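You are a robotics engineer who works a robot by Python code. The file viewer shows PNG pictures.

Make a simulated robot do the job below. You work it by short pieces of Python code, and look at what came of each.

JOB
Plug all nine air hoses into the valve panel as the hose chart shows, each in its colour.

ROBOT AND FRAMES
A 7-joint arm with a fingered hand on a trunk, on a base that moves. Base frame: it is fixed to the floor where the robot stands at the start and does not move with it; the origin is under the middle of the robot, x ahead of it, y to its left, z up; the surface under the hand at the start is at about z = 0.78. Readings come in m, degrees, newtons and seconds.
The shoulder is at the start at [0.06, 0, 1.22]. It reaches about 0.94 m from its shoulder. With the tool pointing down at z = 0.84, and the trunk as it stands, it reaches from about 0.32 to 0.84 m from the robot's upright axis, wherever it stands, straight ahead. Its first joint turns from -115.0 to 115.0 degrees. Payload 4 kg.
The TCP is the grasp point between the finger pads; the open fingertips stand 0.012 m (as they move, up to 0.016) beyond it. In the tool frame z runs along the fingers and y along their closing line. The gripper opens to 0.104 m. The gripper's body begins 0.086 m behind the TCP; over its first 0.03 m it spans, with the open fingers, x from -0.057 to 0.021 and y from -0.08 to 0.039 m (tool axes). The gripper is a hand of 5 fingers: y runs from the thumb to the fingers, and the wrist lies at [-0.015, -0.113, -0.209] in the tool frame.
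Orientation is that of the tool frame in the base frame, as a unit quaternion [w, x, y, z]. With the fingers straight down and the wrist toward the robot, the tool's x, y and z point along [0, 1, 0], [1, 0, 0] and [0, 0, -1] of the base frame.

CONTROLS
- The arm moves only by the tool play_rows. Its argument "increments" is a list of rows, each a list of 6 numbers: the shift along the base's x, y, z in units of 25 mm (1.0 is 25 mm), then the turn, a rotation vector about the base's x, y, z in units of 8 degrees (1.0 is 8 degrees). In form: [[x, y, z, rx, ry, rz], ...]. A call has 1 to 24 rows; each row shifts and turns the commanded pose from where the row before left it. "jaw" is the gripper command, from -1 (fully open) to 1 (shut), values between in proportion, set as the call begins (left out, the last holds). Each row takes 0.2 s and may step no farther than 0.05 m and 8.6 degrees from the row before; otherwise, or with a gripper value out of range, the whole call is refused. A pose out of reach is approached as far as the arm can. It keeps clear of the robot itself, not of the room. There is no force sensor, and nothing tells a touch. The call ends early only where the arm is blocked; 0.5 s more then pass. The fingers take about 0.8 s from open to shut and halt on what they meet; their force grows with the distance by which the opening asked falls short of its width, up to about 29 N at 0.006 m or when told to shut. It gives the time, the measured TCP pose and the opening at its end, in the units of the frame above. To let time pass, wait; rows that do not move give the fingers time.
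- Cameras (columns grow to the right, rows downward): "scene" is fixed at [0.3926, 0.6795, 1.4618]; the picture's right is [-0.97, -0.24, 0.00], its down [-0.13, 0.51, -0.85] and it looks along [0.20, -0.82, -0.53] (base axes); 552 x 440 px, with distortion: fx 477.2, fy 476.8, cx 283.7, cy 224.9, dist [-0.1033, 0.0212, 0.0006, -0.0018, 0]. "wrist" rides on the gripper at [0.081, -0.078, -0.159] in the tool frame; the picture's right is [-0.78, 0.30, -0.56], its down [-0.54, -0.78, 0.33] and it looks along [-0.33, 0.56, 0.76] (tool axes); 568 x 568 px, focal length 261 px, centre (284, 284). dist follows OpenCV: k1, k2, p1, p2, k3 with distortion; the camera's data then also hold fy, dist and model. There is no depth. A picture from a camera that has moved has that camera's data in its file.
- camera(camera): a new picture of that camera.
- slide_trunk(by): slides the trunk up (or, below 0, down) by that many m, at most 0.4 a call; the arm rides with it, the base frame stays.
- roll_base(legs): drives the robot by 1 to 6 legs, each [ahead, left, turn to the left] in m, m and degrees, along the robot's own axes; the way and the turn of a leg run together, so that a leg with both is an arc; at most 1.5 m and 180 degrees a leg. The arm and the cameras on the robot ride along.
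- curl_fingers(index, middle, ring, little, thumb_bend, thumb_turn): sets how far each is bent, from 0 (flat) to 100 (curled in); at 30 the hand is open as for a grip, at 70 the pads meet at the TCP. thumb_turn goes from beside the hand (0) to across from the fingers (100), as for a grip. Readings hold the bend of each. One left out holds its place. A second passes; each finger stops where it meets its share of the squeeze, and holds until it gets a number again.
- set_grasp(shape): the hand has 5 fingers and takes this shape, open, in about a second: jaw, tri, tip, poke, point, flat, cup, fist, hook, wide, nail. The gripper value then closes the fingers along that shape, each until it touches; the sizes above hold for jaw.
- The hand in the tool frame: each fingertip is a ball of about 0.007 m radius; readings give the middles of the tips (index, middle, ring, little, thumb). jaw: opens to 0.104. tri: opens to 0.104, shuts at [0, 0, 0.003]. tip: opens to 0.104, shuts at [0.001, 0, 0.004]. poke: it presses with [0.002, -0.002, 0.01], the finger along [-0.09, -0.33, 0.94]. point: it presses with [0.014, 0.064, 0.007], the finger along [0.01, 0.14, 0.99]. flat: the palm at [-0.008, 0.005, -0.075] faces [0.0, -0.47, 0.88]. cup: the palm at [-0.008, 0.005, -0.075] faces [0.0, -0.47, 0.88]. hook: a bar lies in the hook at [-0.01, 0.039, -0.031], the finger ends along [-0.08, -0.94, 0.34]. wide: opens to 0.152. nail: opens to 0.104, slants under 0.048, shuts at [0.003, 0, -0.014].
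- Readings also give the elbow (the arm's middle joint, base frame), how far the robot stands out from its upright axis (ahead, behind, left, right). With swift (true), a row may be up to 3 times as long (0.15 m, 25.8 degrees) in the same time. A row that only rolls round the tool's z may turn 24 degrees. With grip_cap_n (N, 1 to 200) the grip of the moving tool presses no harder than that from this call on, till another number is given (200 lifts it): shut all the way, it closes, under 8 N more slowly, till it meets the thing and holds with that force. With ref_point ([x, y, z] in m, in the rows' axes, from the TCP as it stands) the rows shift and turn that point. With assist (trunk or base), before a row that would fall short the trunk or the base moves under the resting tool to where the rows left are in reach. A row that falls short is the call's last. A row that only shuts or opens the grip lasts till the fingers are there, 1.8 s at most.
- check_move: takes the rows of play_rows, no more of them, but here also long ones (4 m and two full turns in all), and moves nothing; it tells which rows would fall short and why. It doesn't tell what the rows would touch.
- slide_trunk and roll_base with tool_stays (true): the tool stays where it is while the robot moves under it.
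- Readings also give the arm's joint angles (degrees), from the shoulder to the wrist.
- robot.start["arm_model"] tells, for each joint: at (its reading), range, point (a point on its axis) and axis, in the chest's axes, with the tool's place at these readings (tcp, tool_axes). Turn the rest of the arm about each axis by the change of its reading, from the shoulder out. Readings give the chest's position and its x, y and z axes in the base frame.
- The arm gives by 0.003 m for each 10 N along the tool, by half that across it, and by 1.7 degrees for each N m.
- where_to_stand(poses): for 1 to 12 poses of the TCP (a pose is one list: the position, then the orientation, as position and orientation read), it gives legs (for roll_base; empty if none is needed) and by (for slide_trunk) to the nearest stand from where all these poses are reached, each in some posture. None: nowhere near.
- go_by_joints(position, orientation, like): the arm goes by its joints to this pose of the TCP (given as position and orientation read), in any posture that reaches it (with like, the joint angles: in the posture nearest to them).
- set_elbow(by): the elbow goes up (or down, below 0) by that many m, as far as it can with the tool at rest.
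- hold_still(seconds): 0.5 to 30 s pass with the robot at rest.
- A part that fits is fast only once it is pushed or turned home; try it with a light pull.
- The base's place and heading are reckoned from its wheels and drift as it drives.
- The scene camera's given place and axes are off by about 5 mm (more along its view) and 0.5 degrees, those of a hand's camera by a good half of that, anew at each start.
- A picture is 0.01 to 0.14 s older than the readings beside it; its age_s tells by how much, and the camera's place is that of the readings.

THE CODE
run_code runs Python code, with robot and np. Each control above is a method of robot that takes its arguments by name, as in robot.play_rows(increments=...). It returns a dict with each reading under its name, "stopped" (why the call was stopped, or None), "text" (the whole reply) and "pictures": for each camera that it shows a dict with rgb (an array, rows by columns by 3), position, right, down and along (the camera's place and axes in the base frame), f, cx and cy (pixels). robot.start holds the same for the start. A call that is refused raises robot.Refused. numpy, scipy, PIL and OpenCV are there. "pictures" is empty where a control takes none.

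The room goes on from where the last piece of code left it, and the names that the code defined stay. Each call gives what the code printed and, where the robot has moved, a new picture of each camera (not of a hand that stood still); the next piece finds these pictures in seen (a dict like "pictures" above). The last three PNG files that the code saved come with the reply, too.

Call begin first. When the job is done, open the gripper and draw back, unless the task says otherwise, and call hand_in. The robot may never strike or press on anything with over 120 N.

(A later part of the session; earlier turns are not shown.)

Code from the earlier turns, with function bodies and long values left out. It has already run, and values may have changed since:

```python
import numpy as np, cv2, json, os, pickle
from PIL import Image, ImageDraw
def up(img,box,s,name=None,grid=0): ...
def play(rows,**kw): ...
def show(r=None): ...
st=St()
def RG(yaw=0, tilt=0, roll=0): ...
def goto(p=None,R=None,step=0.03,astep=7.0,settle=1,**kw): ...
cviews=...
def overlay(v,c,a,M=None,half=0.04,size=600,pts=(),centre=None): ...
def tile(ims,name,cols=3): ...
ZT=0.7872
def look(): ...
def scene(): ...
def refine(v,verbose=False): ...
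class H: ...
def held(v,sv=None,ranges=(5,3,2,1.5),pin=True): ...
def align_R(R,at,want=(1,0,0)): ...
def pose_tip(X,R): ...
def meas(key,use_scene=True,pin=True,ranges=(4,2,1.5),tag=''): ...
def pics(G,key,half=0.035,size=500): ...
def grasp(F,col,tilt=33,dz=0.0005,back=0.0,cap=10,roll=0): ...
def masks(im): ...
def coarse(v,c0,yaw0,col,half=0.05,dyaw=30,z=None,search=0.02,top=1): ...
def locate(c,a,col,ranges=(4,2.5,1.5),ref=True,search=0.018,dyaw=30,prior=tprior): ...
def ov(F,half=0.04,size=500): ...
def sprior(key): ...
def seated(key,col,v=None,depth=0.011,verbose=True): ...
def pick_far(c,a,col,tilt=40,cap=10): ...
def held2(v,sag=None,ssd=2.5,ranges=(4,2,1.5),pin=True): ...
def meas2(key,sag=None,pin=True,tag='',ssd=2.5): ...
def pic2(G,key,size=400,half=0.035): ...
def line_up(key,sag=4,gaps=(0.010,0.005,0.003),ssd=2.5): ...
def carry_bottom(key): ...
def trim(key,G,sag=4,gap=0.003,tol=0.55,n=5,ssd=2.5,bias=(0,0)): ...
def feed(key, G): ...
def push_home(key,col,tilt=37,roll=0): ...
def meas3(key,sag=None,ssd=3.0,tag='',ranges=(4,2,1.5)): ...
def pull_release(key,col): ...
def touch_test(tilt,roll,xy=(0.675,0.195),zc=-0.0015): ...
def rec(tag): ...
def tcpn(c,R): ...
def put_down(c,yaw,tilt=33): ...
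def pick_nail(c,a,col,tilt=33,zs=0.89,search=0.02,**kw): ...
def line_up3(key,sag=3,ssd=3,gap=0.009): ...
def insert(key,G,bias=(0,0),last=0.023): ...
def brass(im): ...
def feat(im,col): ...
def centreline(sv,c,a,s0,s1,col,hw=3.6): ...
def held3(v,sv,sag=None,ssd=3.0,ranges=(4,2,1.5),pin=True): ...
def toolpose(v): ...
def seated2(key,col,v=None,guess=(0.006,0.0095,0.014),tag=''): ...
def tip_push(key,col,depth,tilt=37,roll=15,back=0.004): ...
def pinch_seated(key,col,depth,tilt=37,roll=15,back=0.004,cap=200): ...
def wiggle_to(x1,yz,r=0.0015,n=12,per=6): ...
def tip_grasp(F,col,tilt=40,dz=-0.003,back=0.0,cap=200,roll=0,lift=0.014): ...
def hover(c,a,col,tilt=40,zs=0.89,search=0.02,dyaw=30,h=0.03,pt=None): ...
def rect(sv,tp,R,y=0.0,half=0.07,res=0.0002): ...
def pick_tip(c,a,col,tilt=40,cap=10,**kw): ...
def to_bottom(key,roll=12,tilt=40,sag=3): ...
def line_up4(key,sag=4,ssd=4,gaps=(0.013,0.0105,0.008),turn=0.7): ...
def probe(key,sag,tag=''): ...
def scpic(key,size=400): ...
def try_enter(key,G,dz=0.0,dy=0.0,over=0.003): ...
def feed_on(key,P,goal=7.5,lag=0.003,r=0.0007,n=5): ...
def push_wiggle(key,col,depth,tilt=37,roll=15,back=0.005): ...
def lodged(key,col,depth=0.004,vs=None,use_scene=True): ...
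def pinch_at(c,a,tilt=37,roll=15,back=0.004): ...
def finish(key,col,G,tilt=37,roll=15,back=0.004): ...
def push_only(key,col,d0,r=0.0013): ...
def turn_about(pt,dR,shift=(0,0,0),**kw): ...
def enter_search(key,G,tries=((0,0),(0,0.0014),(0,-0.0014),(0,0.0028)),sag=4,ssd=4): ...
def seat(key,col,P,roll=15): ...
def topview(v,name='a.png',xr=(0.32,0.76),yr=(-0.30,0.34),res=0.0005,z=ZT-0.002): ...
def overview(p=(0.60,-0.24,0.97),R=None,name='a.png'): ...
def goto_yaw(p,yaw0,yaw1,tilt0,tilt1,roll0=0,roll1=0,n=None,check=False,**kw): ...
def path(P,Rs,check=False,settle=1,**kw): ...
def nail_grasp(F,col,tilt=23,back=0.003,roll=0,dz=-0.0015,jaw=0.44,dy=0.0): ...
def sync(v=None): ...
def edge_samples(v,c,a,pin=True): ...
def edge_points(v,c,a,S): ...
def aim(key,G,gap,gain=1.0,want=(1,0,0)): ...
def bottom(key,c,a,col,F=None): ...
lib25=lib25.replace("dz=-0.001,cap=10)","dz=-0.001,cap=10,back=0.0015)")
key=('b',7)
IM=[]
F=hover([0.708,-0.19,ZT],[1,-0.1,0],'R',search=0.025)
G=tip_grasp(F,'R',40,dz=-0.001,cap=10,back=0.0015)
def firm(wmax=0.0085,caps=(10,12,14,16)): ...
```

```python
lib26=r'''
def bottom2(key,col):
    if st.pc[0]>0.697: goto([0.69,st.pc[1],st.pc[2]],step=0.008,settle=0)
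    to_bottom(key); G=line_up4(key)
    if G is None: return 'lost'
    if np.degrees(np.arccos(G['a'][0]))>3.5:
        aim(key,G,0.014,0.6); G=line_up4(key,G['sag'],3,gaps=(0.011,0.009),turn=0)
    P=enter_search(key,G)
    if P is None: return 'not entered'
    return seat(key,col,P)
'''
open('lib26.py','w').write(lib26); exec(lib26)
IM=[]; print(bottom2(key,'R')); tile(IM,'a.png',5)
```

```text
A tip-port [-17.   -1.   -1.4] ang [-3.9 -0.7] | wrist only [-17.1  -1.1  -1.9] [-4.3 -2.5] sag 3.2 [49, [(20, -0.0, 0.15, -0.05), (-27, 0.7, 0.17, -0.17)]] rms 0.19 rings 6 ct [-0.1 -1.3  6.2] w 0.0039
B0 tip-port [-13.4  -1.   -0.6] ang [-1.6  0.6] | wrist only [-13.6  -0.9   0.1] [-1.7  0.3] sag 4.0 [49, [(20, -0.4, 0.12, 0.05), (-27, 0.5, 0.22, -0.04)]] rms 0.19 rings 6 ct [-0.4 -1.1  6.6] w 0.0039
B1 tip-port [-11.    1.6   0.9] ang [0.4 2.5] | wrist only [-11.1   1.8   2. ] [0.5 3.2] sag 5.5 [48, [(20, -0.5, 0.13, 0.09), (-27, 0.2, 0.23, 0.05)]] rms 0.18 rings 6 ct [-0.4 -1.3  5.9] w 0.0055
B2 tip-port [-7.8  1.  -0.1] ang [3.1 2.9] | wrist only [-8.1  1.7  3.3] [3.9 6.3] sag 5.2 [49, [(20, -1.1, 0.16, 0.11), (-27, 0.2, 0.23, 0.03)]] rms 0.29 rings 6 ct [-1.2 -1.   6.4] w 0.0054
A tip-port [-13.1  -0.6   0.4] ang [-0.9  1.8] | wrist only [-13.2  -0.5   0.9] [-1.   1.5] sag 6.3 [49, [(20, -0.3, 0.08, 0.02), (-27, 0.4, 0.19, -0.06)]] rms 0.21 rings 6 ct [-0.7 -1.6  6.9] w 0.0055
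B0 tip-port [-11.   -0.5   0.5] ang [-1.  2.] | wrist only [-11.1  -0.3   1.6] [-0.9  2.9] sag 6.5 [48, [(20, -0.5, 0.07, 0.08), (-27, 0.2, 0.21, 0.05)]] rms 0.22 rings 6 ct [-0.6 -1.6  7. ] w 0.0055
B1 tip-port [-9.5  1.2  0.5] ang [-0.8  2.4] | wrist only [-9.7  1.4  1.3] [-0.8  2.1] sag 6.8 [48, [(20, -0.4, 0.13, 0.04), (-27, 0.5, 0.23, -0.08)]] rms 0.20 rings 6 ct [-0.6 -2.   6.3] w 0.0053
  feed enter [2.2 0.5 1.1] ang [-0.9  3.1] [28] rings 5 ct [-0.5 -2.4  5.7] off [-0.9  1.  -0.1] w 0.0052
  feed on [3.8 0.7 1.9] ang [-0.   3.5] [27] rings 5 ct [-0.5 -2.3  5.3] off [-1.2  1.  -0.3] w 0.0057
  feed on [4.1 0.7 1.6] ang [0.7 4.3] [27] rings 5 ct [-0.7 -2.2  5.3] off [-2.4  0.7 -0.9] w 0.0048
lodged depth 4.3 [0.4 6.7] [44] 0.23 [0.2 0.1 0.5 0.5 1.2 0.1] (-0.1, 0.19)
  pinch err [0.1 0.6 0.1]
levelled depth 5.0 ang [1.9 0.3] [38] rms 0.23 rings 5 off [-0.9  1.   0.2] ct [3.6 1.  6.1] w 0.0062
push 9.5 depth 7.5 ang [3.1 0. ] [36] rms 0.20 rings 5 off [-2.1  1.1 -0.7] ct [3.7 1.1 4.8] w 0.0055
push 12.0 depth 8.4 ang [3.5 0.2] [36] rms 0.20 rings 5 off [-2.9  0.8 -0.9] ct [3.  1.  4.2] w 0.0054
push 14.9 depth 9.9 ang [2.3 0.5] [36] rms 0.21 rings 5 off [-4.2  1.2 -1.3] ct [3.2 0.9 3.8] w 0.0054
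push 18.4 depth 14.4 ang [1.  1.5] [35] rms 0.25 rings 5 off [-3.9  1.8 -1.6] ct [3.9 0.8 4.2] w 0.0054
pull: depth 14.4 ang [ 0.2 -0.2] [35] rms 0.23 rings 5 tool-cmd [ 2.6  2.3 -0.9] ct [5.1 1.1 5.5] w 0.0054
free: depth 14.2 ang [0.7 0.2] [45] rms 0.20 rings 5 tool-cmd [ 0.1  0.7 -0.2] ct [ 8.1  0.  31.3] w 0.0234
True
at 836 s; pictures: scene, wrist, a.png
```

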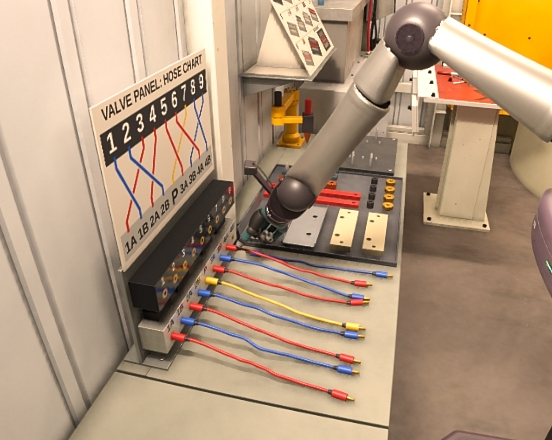

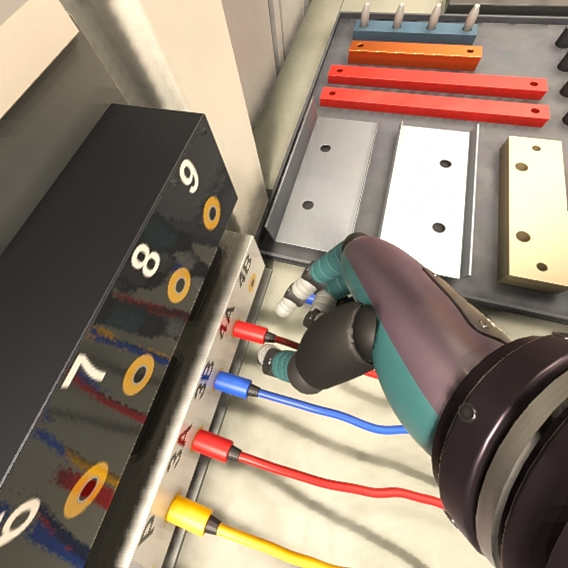

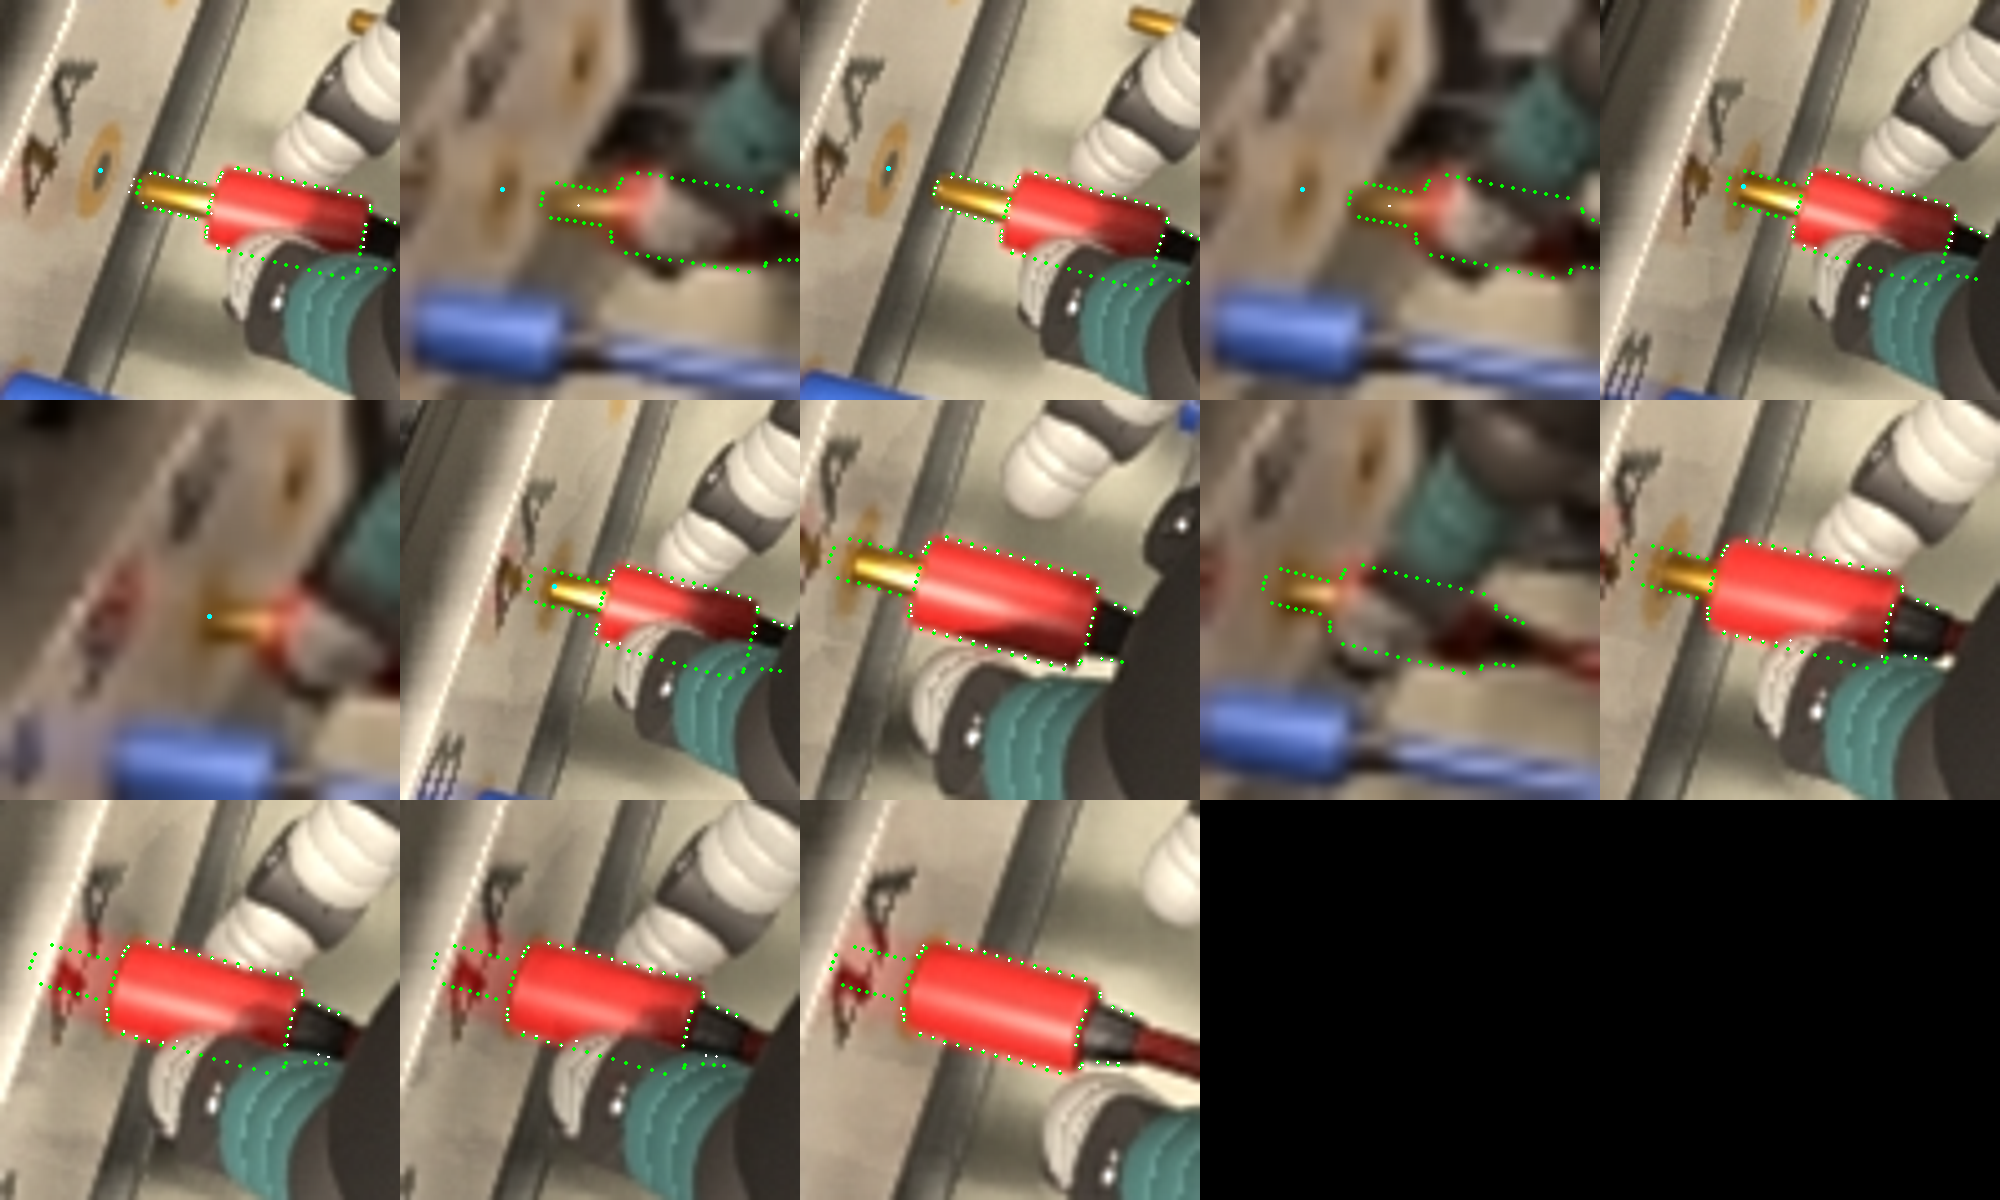

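```python
IM=[]
F=hover([0.688,-0.235,ZT],[1,0,0],'B',tilt=33,h=0.04)
v=F['v']; sv=scene()
ims=[]
for vv in (cviews[9],cviews[8],v):
    pts=[[x,y,z] for x in (0.62,0.66,0.70) for y,z in ((-0.27,0.78),(-0.27,0.79),(-0.27,0.80))]
    ims.append(overlay(vv,np.array([0.68,-0.26,0.79]),None,half=0.06,size=600,pts=pts))
tile(ims,'a.png')
```

```text
locate 0.82 [ 0.6881 -0.2351  0.7872] [-2.7 -0.1] [51] 0.13 off [-0.5  1.1 -1. ]
at 840 s; pictures: scene, wrist, a.png
```

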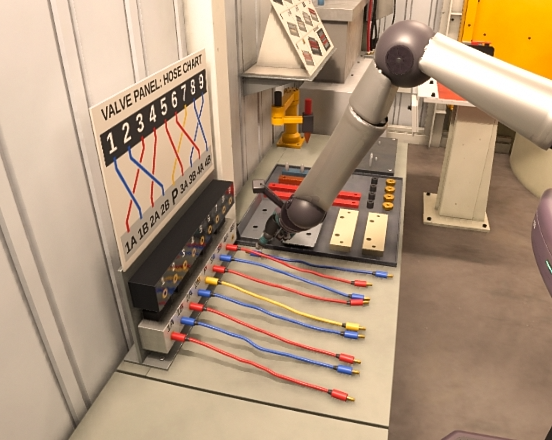

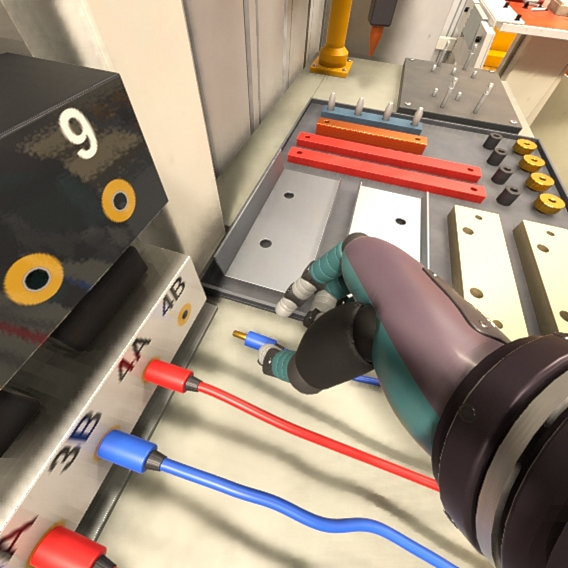

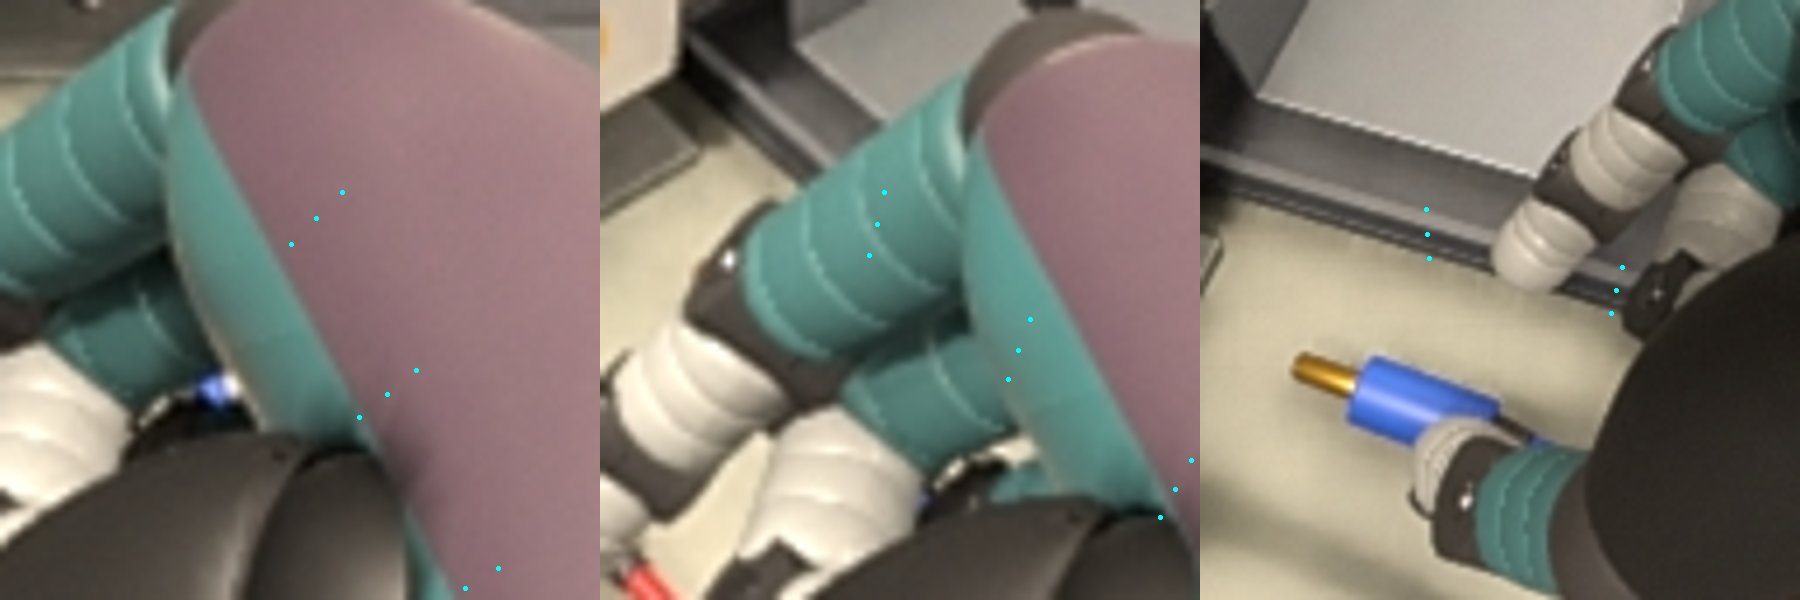

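```python
IM=[]; key=('b',8)
G=tip_grasp(F,'B',36,dz=-0.001,cap=10,back=0.0015); IM.append(ov(G,size=400))
if G['ok'] and firm(): print(bottom2(key,'B'))
tile(IM,'a.png',5)
```

```text
grasp: touch [-1.1  2.3  1.3] tip h [2.1 3. ] c0 [ 0.7 -0.8  4.8] w 0.0146 ct [0.4 0.3 5.6] tips above plug 2.7 ang [0.6 0.6] [55] 0.16 True
  cap 10 w 0.0146 ct [0.5 0.3 5.6] [55] tips [ 0.9 12.1  3.2] [  1.2 -11.3   2.4]
  cap 12 w 0.0149 ct [1.  0.2 5.5] [51] tips [ 0.9 12.1  3.2] [  2.2 -12.    1.7]
  cap 14 w 0.0149 ct [0.9 0.3 5.3] [51] tips [ 0.9 12.1  3.2] [  2.2 -12.    1.7]
  cap 16 w 0.012 ct [0.4 0.6 6.2] [51] tips [ 0.9 12.1  3.2] [  0.5 -10.7   3.6]
A tip-port [-18.    2.    2.7] ang [2.1 4.5] | wrist only [-18.2   2.    2.5] [1.6 2.3] sag 7.7 [49, [(20, -0.2, 0.17, -0.02), (-27, 0.9, 0.13, -0.19)]] rms 0.20 rings 4 ct [0.9 0.2 6.1] w 0.0132
B0 tip-port [-12.1  -1.7  -0.4] ang [-3.5  0.6] | wrist only [-12.2  -2.   -1.9] [-4. -2.] sag 7.7 [46, [(20, 0.3, 0.16, -0.08), (-27, 0.6, 0.19, -0.18)]] rms 0.21 rings 3 ct [ 1.7 -0.   5.9] w 0.0125
B1 tip-port [-10.4  -0.5   0.6] ang [-1.2  1.9] | wrist only [-10.6  -1.   -2.3] [-2.2 -3.3] sag 9.4 [44, [(20, 0.6, 0.18, -0.11), (-27, 0.9, 0.18, -0.18)]] rms 0.23 rings 3 ct [ 1.8 -0.   5.9] w 0.0126
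B2 tip-port [-8.3  1.  -0.4] ang [-0.1  1.3] | wrist only [-8.3  0.7 -1.9] [-0.5 -0.4] sag 8.6 [45, [(20, 0.3, 0.17, -0.09), (-27, 0.3, 0.19, -0.09)]] rms 0.22 rings 3 ct [ 1.5 -0.   5.7] w 0.0136
  feed enter [15.5  7.4  2. ] ang [11.   3.6] [3] rings 2 ct [12.6 -2.5 11. ] off [-0.1  0.6 -1.1] w 0.0
not entered
at 861 s; pictures: scene, wrist, a.png
```

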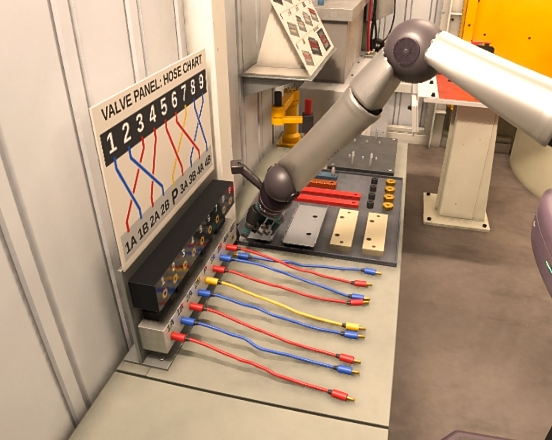

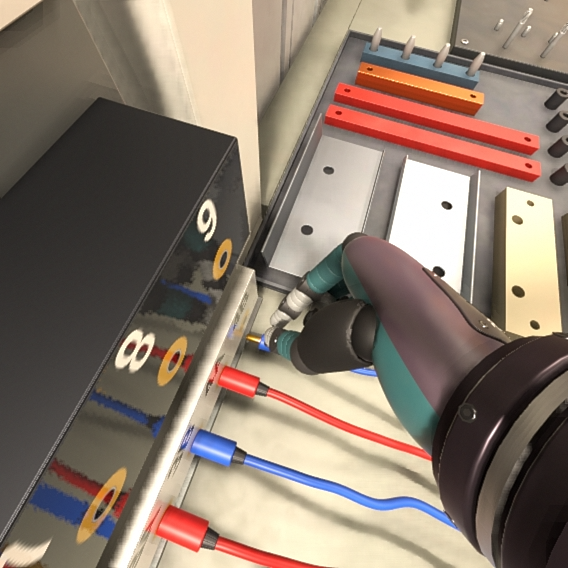

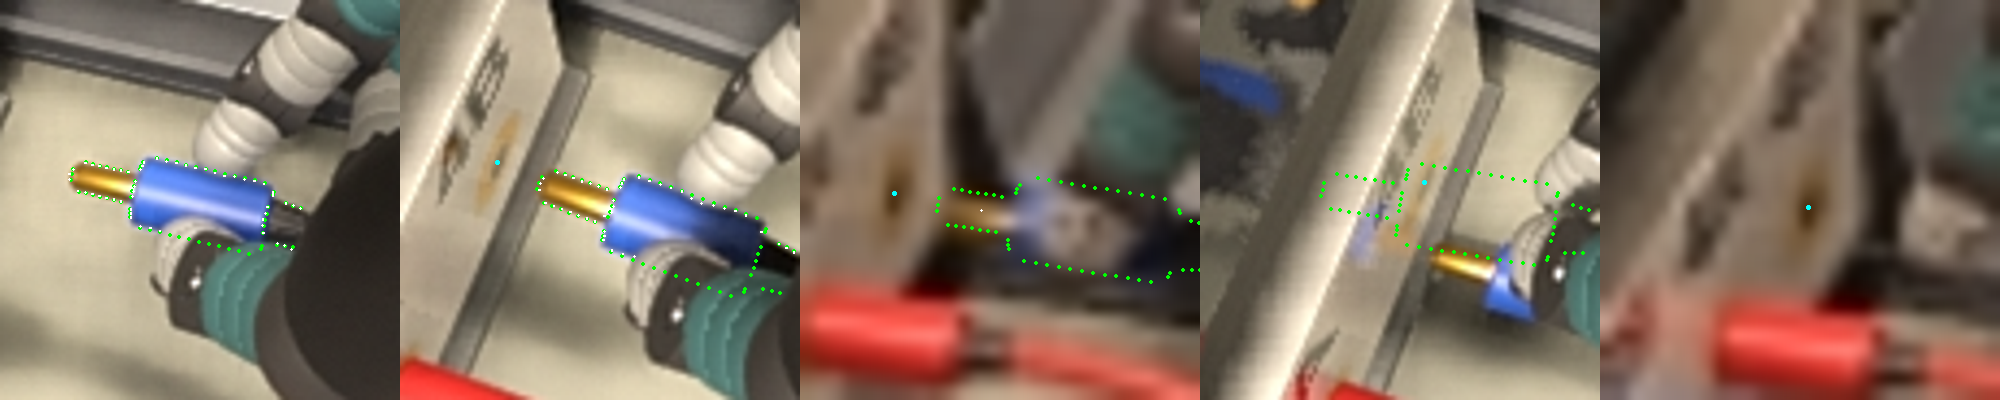

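```python
IM=[]
play([[0]*6]*3,jaw=0.54)
goto(st.pc+[-0.02,0,0.01],RG(0,38),step=0.008,settle=1)
F=hover([0.713,-0.218,ZT],[1,0,0],'B',tilt=38,search=0.025)
assert F['ok']
G=tip_grasp(F,'B',38,dz=-0.002,cap=10,back=0.0015); IM.append(ov(G,size=400))
if G['ok']: print(bottom2(key,'B'))
tile(IM,'a.png',5)
```

```text
locate 0.88 [ 0.7145 -0.2175  0.7873] [1.5 0.1] [53] 0.21 off [-0.3  1.1 -0.7]
grasp: touch [-0.2  2.3  3.1] tip h [3.3 3.2] c0 [ 0.1 -0.8  5.5] w 0.0069 ct [ 0.5 -1.3  4. ] tips above plug 0.4 ang [5.3 0.7] [52] 0.21 True
A tip-port [-17.6   1.5   1.2] ang [1.8 4.9] | wrist only [-17.7   1.5   0.7] [1.4 3. ] sag 8.1 [49, [(20, -0.1, 0.19, -0.02), (-27, 0.7, 0.11, -0.12)]] rms 0.17 rings 4 ct [ 0.3 -1.2  4.3] w 0.0069
B0 tip-port [-12.5  -0.2   0. ] ang [0.7 3. ] | wrist only [-12.7  -0.3  -0.5] [0.3 0.8] sag 9.5 [50, [(20, -0.1, 0.19, -0.03), (-27, 0.7, 0.13, -0.14)]] rms 0.18 rings 3 ct [ 0.3 -1.1  4.6] w 0.0068
B1 tip-port [-10.1  -0.1  -0.5] ang [-1.1  0.2] | wrist only [-10.4  -0.5  -2.4] [-2.  -4.1] sag 9.2 [44, [(20, 0.4, 0.16, -0.1), (-27, 1.0, 0.17, -0.22)]] rms 0.21 rings 3 ct [ 0.5 -1.2  5.3] w 0.0035
B2 tip-port [-7.8 -0.1 -0.1] ang [-1.6  1.1] | wrist only [-8.2 -0.7 -3.1] [-2.8 -4.7] sag 10.1 [42, [(20, 0.6, 0.16, -0.09), (-27, 1.0, 0.17, -0.17)]] rms 0.23 rings 3 ct [ 0.5 -1.1  5.7] w 0.0033
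  feed enter [ 0.8 -0.3 -1.2] ang [-0.1  1.1] [22] rings 2 ct [-1.1 -0.9  6. ] off [-1.3 -0.1 -1.2] w 0.0053
  on the face
A tip-port [-15.5  -0.1   0.7] ang [-2.6  2.3] | wrist only [-15.7  -0.1   0.6] [-2.9  0.6] sag 11.5 [42, [(20, -0.2, 0.15, -0.01), (-27, 0.7, 0.2, -0.11)]] rms 0.18 rings 4 ct [-0.2 -1.4  6. ] w 0.0042
B0 tip-port [-11.8  -0.8  -0. ] ang [-1.2  1.1] | wrist only [-12.   -0.9  -0.5] [-1.7 -1.1] sag 12.0 [41, [(20, -0.1, 0.17, -0.03), (-27, 0.7, 0.2, -0.12)]] rms 0.19 rings 3 ct [-0.1 -1.5  5.9] w 0.0042
B1 tip-port [-9.   0.8  0.3] ang [-1.3  1.2] | wrist only [-9.1  0.6 -0.6] [-1.7 -0.7] sag 12.2 [41, [(20, 0.1, 0.16, -0.05), (-27, 0.5, 0.19, -0.08)]] rms 0.19 rings 2 ct [ 0.1 -1.7  5.4] w 0.0042
  feed enter [ 2.4 -0.1  0.3] ang [-1.1  1. ] [20] rings 1 ct [-0.6 -1.6  5.3] off [-0.8  0.3 -1.8] w 0.0052
  feed on [3.8 0.3 2.2] ang [-0.9  1. ] [19] rings 1 ct [-0.7 -1.6  4.6] off [-1.3  0.7 -0.9] w 0.0042
  feed on [4.5 0.6 2.6] ang [0.4 1.2] [19] rings 1 ct [-0.6 -1.5  4.6] off [-2.1  0.4 -0.7] w 0.004
  feed on [ 6.4 -0.2  1. ] ang [-0.5  0.7] [17] rings 1 ct [-0.4 -1.6  4.6] off [-1.2  0.  -2.2] w 0.004
lodged depth 6.8 [-1.4  4.2] [30] 0.17 [0.2 0.1 0.5 0.5 1.2 0.1] (-0.0, 0.21)
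  pinch err [-0.6  0.7  0.3]
levelled depth 6.5 ang [ 5.6 -0.6] [36] rms 0.19 rings 2 off [-1.2  0.4 -0.1] ct [3.8 1.6 5.2] w 0.0078
push 11.0 depth 7.5 ang [ 4.5 -0.5] [36] rms 0.20 rings 2 off [-3.7  0.6 -1.3] ct [3.6 1.1 3.8] w 0.0073
push 14.0 depth 8.3 ang [ 3.9 -0.4] [36] rms 0.21 rings 2 off [-5.5  0.6 -2. ] ct [3.6 0.6 3.1] w 0.0073
push 16.8 depth 9.6 ang [3.5 0.5] [36] rms 0.22 rings 2 off [-7.1  1.  -1.7] ct [3.4 0.9 3.5] w 0.0073
push 20.1 depth 9.9 ang [3.7 0.1] [36] rms 0.24 rings 2 off [-7.5  0.6 -1.6] ct [1.4 0.6 2.1] w 0.0073
push 22.4 depth 10.1 ang [3.7 0.7] [35] rms 0.21 rings 2 off [-8.7  0.5 -1.3] ct [0.3 0.8 1.9] w 0.0073
NOT HOME
False
at 923 s; pictures: scene, wrist, a.png
```

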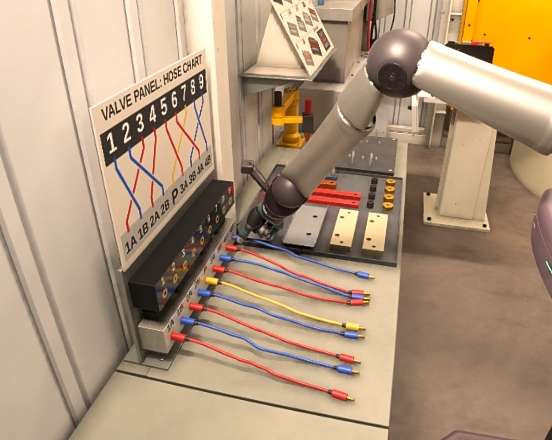

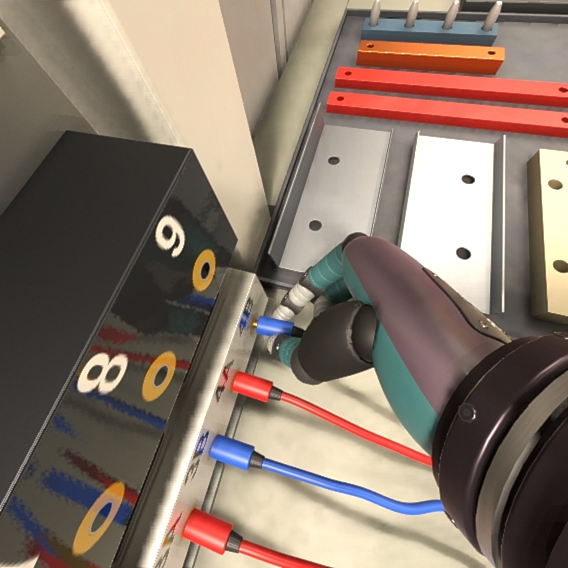

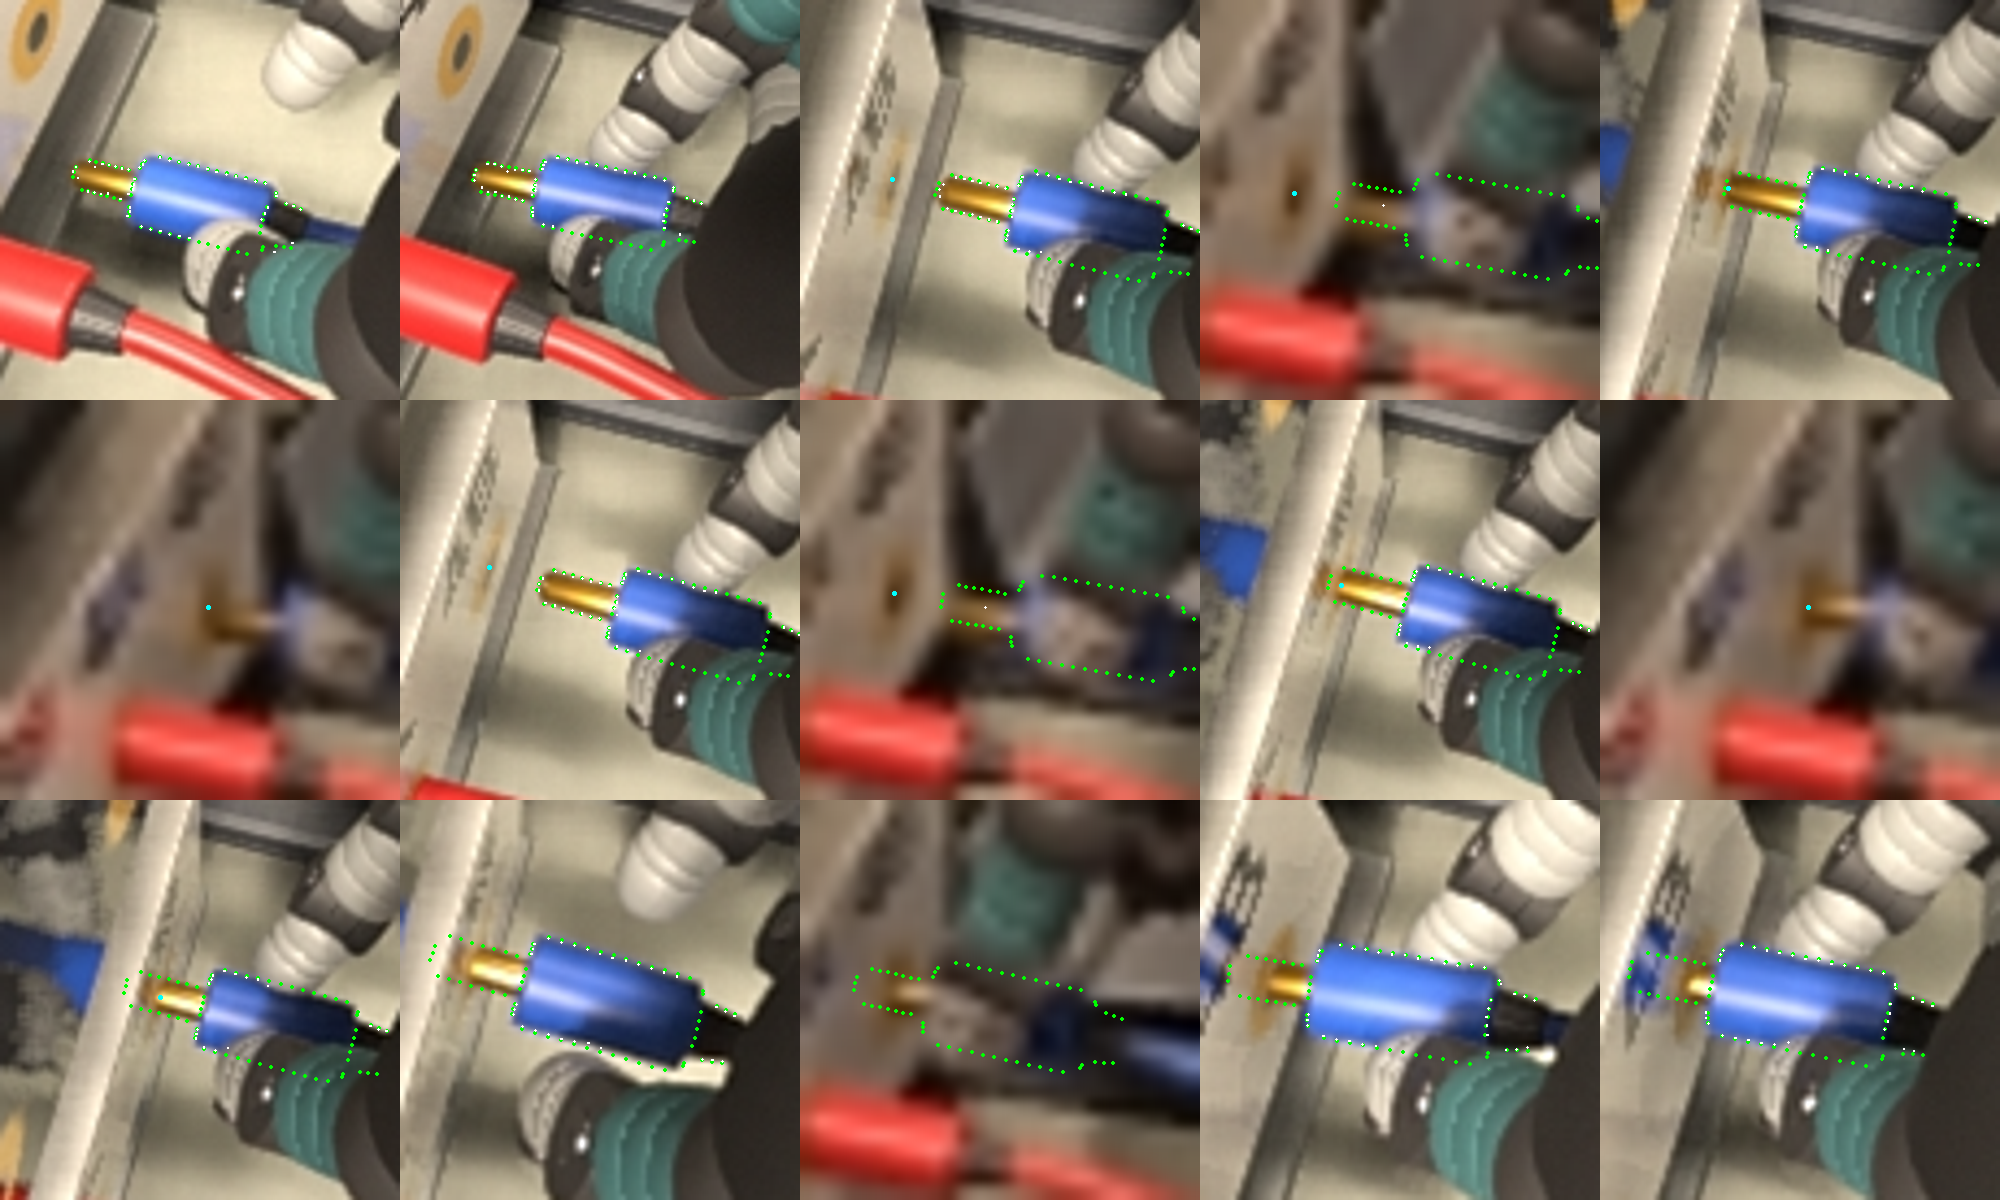

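```python
import glob
s=open('lib18.py').read(); print(s[:s.index('def push_only')])
s=open('lib14.py').read(); print(s[:2500])
import re
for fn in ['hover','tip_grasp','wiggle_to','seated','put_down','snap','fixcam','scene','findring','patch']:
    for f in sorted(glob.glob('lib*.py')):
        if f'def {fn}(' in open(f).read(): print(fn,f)
v=refine(look()); sv=scene()
Image.fromarray(v['rgb']).save('a.png'); up(sv,(120,60,420,300),3.5,'b.png')
show()
```

```text
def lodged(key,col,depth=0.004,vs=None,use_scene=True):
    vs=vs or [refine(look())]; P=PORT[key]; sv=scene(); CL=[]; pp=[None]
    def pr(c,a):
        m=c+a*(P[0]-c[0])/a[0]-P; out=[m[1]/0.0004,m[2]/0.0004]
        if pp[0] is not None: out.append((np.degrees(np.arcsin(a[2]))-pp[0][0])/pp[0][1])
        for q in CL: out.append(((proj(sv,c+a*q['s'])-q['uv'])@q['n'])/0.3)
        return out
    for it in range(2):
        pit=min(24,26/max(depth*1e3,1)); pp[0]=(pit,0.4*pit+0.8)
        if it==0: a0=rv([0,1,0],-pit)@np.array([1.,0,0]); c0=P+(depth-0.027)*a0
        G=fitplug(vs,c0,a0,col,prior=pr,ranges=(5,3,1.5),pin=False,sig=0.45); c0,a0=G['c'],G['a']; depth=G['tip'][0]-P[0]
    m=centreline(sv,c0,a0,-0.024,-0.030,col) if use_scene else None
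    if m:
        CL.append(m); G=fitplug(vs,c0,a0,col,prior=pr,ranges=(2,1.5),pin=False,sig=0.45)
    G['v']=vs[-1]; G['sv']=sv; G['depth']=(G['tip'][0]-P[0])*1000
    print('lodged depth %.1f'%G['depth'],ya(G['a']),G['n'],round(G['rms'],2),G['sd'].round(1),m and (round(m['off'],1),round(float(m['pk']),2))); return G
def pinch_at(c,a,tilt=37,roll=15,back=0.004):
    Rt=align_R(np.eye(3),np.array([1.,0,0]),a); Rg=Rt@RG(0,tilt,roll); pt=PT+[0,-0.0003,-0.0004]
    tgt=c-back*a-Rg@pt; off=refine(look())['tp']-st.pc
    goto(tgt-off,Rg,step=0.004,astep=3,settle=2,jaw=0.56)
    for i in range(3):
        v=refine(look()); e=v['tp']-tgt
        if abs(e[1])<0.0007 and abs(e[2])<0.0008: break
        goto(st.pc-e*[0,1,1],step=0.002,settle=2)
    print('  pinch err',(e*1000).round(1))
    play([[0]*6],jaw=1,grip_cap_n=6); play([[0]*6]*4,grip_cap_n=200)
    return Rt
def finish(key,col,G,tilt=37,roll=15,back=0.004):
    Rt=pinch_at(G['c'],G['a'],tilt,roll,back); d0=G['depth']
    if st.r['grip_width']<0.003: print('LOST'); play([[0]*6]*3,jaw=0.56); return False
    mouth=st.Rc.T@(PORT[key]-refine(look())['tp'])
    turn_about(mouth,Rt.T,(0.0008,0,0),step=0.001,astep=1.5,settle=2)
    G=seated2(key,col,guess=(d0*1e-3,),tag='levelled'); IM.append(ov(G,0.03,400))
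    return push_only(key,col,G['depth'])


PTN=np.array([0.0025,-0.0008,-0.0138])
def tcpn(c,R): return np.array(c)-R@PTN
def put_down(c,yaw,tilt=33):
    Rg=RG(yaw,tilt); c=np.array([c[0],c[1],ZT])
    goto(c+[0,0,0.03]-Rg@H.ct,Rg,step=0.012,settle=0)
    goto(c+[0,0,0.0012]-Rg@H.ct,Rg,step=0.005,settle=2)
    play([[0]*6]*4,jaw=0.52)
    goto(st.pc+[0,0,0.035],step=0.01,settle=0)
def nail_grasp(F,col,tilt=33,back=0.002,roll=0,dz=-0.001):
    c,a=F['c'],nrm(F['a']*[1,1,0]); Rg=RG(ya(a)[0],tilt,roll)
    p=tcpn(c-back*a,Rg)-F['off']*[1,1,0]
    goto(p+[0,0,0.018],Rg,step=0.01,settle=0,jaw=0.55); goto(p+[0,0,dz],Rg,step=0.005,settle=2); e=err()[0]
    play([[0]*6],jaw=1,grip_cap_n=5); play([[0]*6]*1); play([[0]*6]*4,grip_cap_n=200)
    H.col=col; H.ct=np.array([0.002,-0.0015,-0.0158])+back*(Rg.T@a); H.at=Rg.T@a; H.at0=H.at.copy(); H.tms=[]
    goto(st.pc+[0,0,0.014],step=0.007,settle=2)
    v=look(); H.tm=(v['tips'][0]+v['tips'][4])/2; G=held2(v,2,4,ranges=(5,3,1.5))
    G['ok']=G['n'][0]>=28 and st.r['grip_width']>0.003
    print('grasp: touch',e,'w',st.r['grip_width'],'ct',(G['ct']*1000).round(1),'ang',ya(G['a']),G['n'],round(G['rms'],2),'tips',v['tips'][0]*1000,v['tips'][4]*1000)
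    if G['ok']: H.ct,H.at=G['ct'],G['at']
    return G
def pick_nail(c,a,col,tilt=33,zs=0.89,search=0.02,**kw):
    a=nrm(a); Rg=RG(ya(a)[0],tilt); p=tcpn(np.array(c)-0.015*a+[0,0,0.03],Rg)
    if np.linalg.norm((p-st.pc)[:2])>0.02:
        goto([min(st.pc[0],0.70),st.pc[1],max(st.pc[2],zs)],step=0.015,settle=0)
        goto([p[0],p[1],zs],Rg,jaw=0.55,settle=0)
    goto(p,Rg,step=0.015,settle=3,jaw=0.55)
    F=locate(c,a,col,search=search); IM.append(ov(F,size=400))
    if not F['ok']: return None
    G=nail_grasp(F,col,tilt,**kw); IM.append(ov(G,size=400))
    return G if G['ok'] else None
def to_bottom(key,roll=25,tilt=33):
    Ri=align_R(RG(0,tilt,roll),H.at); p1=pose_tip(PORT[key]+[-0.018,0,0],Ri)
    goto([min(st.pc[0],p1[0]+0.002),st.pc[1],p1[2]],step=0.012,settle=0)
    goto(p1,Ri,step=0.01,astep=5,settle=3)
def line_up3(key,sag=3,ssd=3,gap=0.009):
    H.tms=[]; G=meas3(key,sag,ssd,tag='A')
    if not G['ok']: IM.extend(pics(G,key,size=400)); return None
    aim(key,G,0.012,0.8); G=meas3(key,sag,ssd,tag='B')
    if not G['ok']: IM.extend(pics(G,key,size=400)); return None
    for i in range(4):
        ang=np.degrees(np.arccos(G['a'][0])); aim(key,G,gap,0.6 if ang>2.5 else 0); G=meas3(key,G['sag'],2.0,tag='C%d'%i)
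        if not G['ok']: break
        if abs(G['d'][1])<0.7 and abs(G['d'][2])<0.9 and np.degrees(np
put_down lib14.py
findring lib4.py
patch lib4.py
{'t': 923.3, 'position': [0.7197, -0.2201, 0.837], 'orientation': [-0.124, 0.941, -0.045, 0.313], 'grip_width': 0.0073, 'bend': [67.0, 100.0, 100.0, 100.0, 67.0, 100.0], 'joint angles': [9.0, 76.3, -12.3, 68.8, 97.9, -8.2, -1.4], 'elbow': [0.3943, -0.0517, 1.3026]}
at 923 s; pictures: a.png, b.png
```

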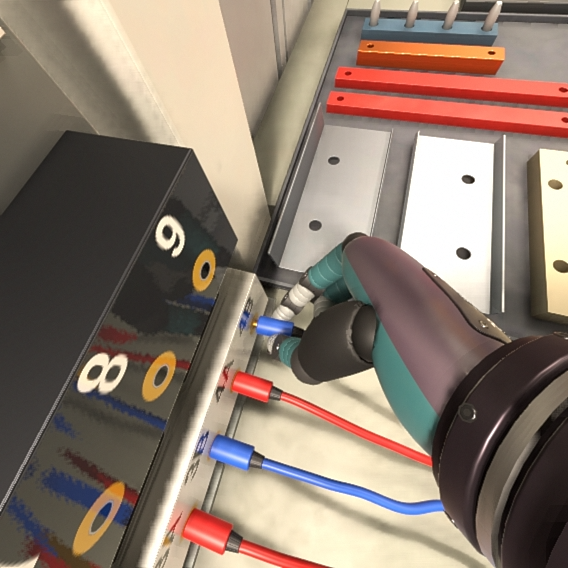

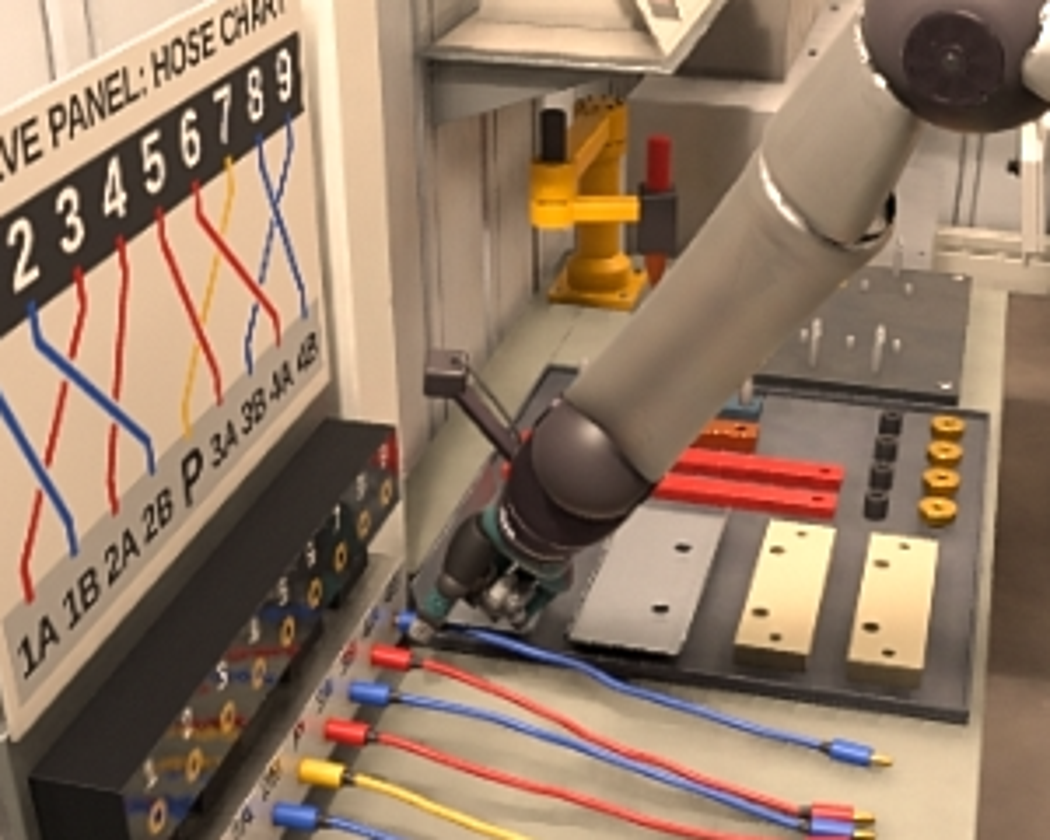

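```python
key=('b',8); IM.clear()
play([[0]*6]*4,jaw=0.56)
G=seated2(key,'B',guess=(0.007,0.010,0.012),tag='free'); IM.append(ov(G,0.03,400))
goto(st.pc+[-0.005,0,0],step=0.003,settle=2)
sync()
ok=push_wiggle(key,'B',G['depth'],tilt=37,roll=12,back=0.005); print(ok)
tile(IM,'a.png')
```

```text
free depth 10.2 ang [ 1.4 -0.5] [45] rms 0.16 rings 2 off [-0.7  0.8  0. ] ct [1.  0.5 3.8] w 0.0249
sync [-0.2  0.6 -0.6] [ 0.09  0.13 -0.03]
  pinch err [-0.7 -0.2  0.9]
  pinch err [-0.7 -0.  -0.4]
pinched depth 10.3 ang [ 1.9 -0.4] [37] rms 0.22 rings 3 off [-0.3  0.1 -0.3] ct [5.8 0.1 6.1] w 0.0042
push 16.0 depth 10.2 ang [3.  1.2] [38] rms 0.25 rings 3 off [-4.4 -0.4 -1. ] ct [ 4.7 -0.1  4.9] w 0.0042
push 19.0 depth 14.1 ang [1.9 0.8] [37] rms 0.22 rings 3 off [-4.   0.3 -0.8] ct [4.9 0.1 5.2] w 0.0044
pull: depth 14.0 ang [-0.7 -2.1] [34] rms 0.19 rings 3 tool-cmd [ 2.4  1.3 -0.3] ct [6.4 0.4 6.4] w 0.0044
free: depth 14.1 ang [ 0.4 -2.2] [45] rms 0.15 rings 3 tool-cmd [-1.5 -0.3 -0.3] ct [11.4 -0.9 32.4] w 0.0267
True
at 943 s; pictures: scene, wrist, a.png
```

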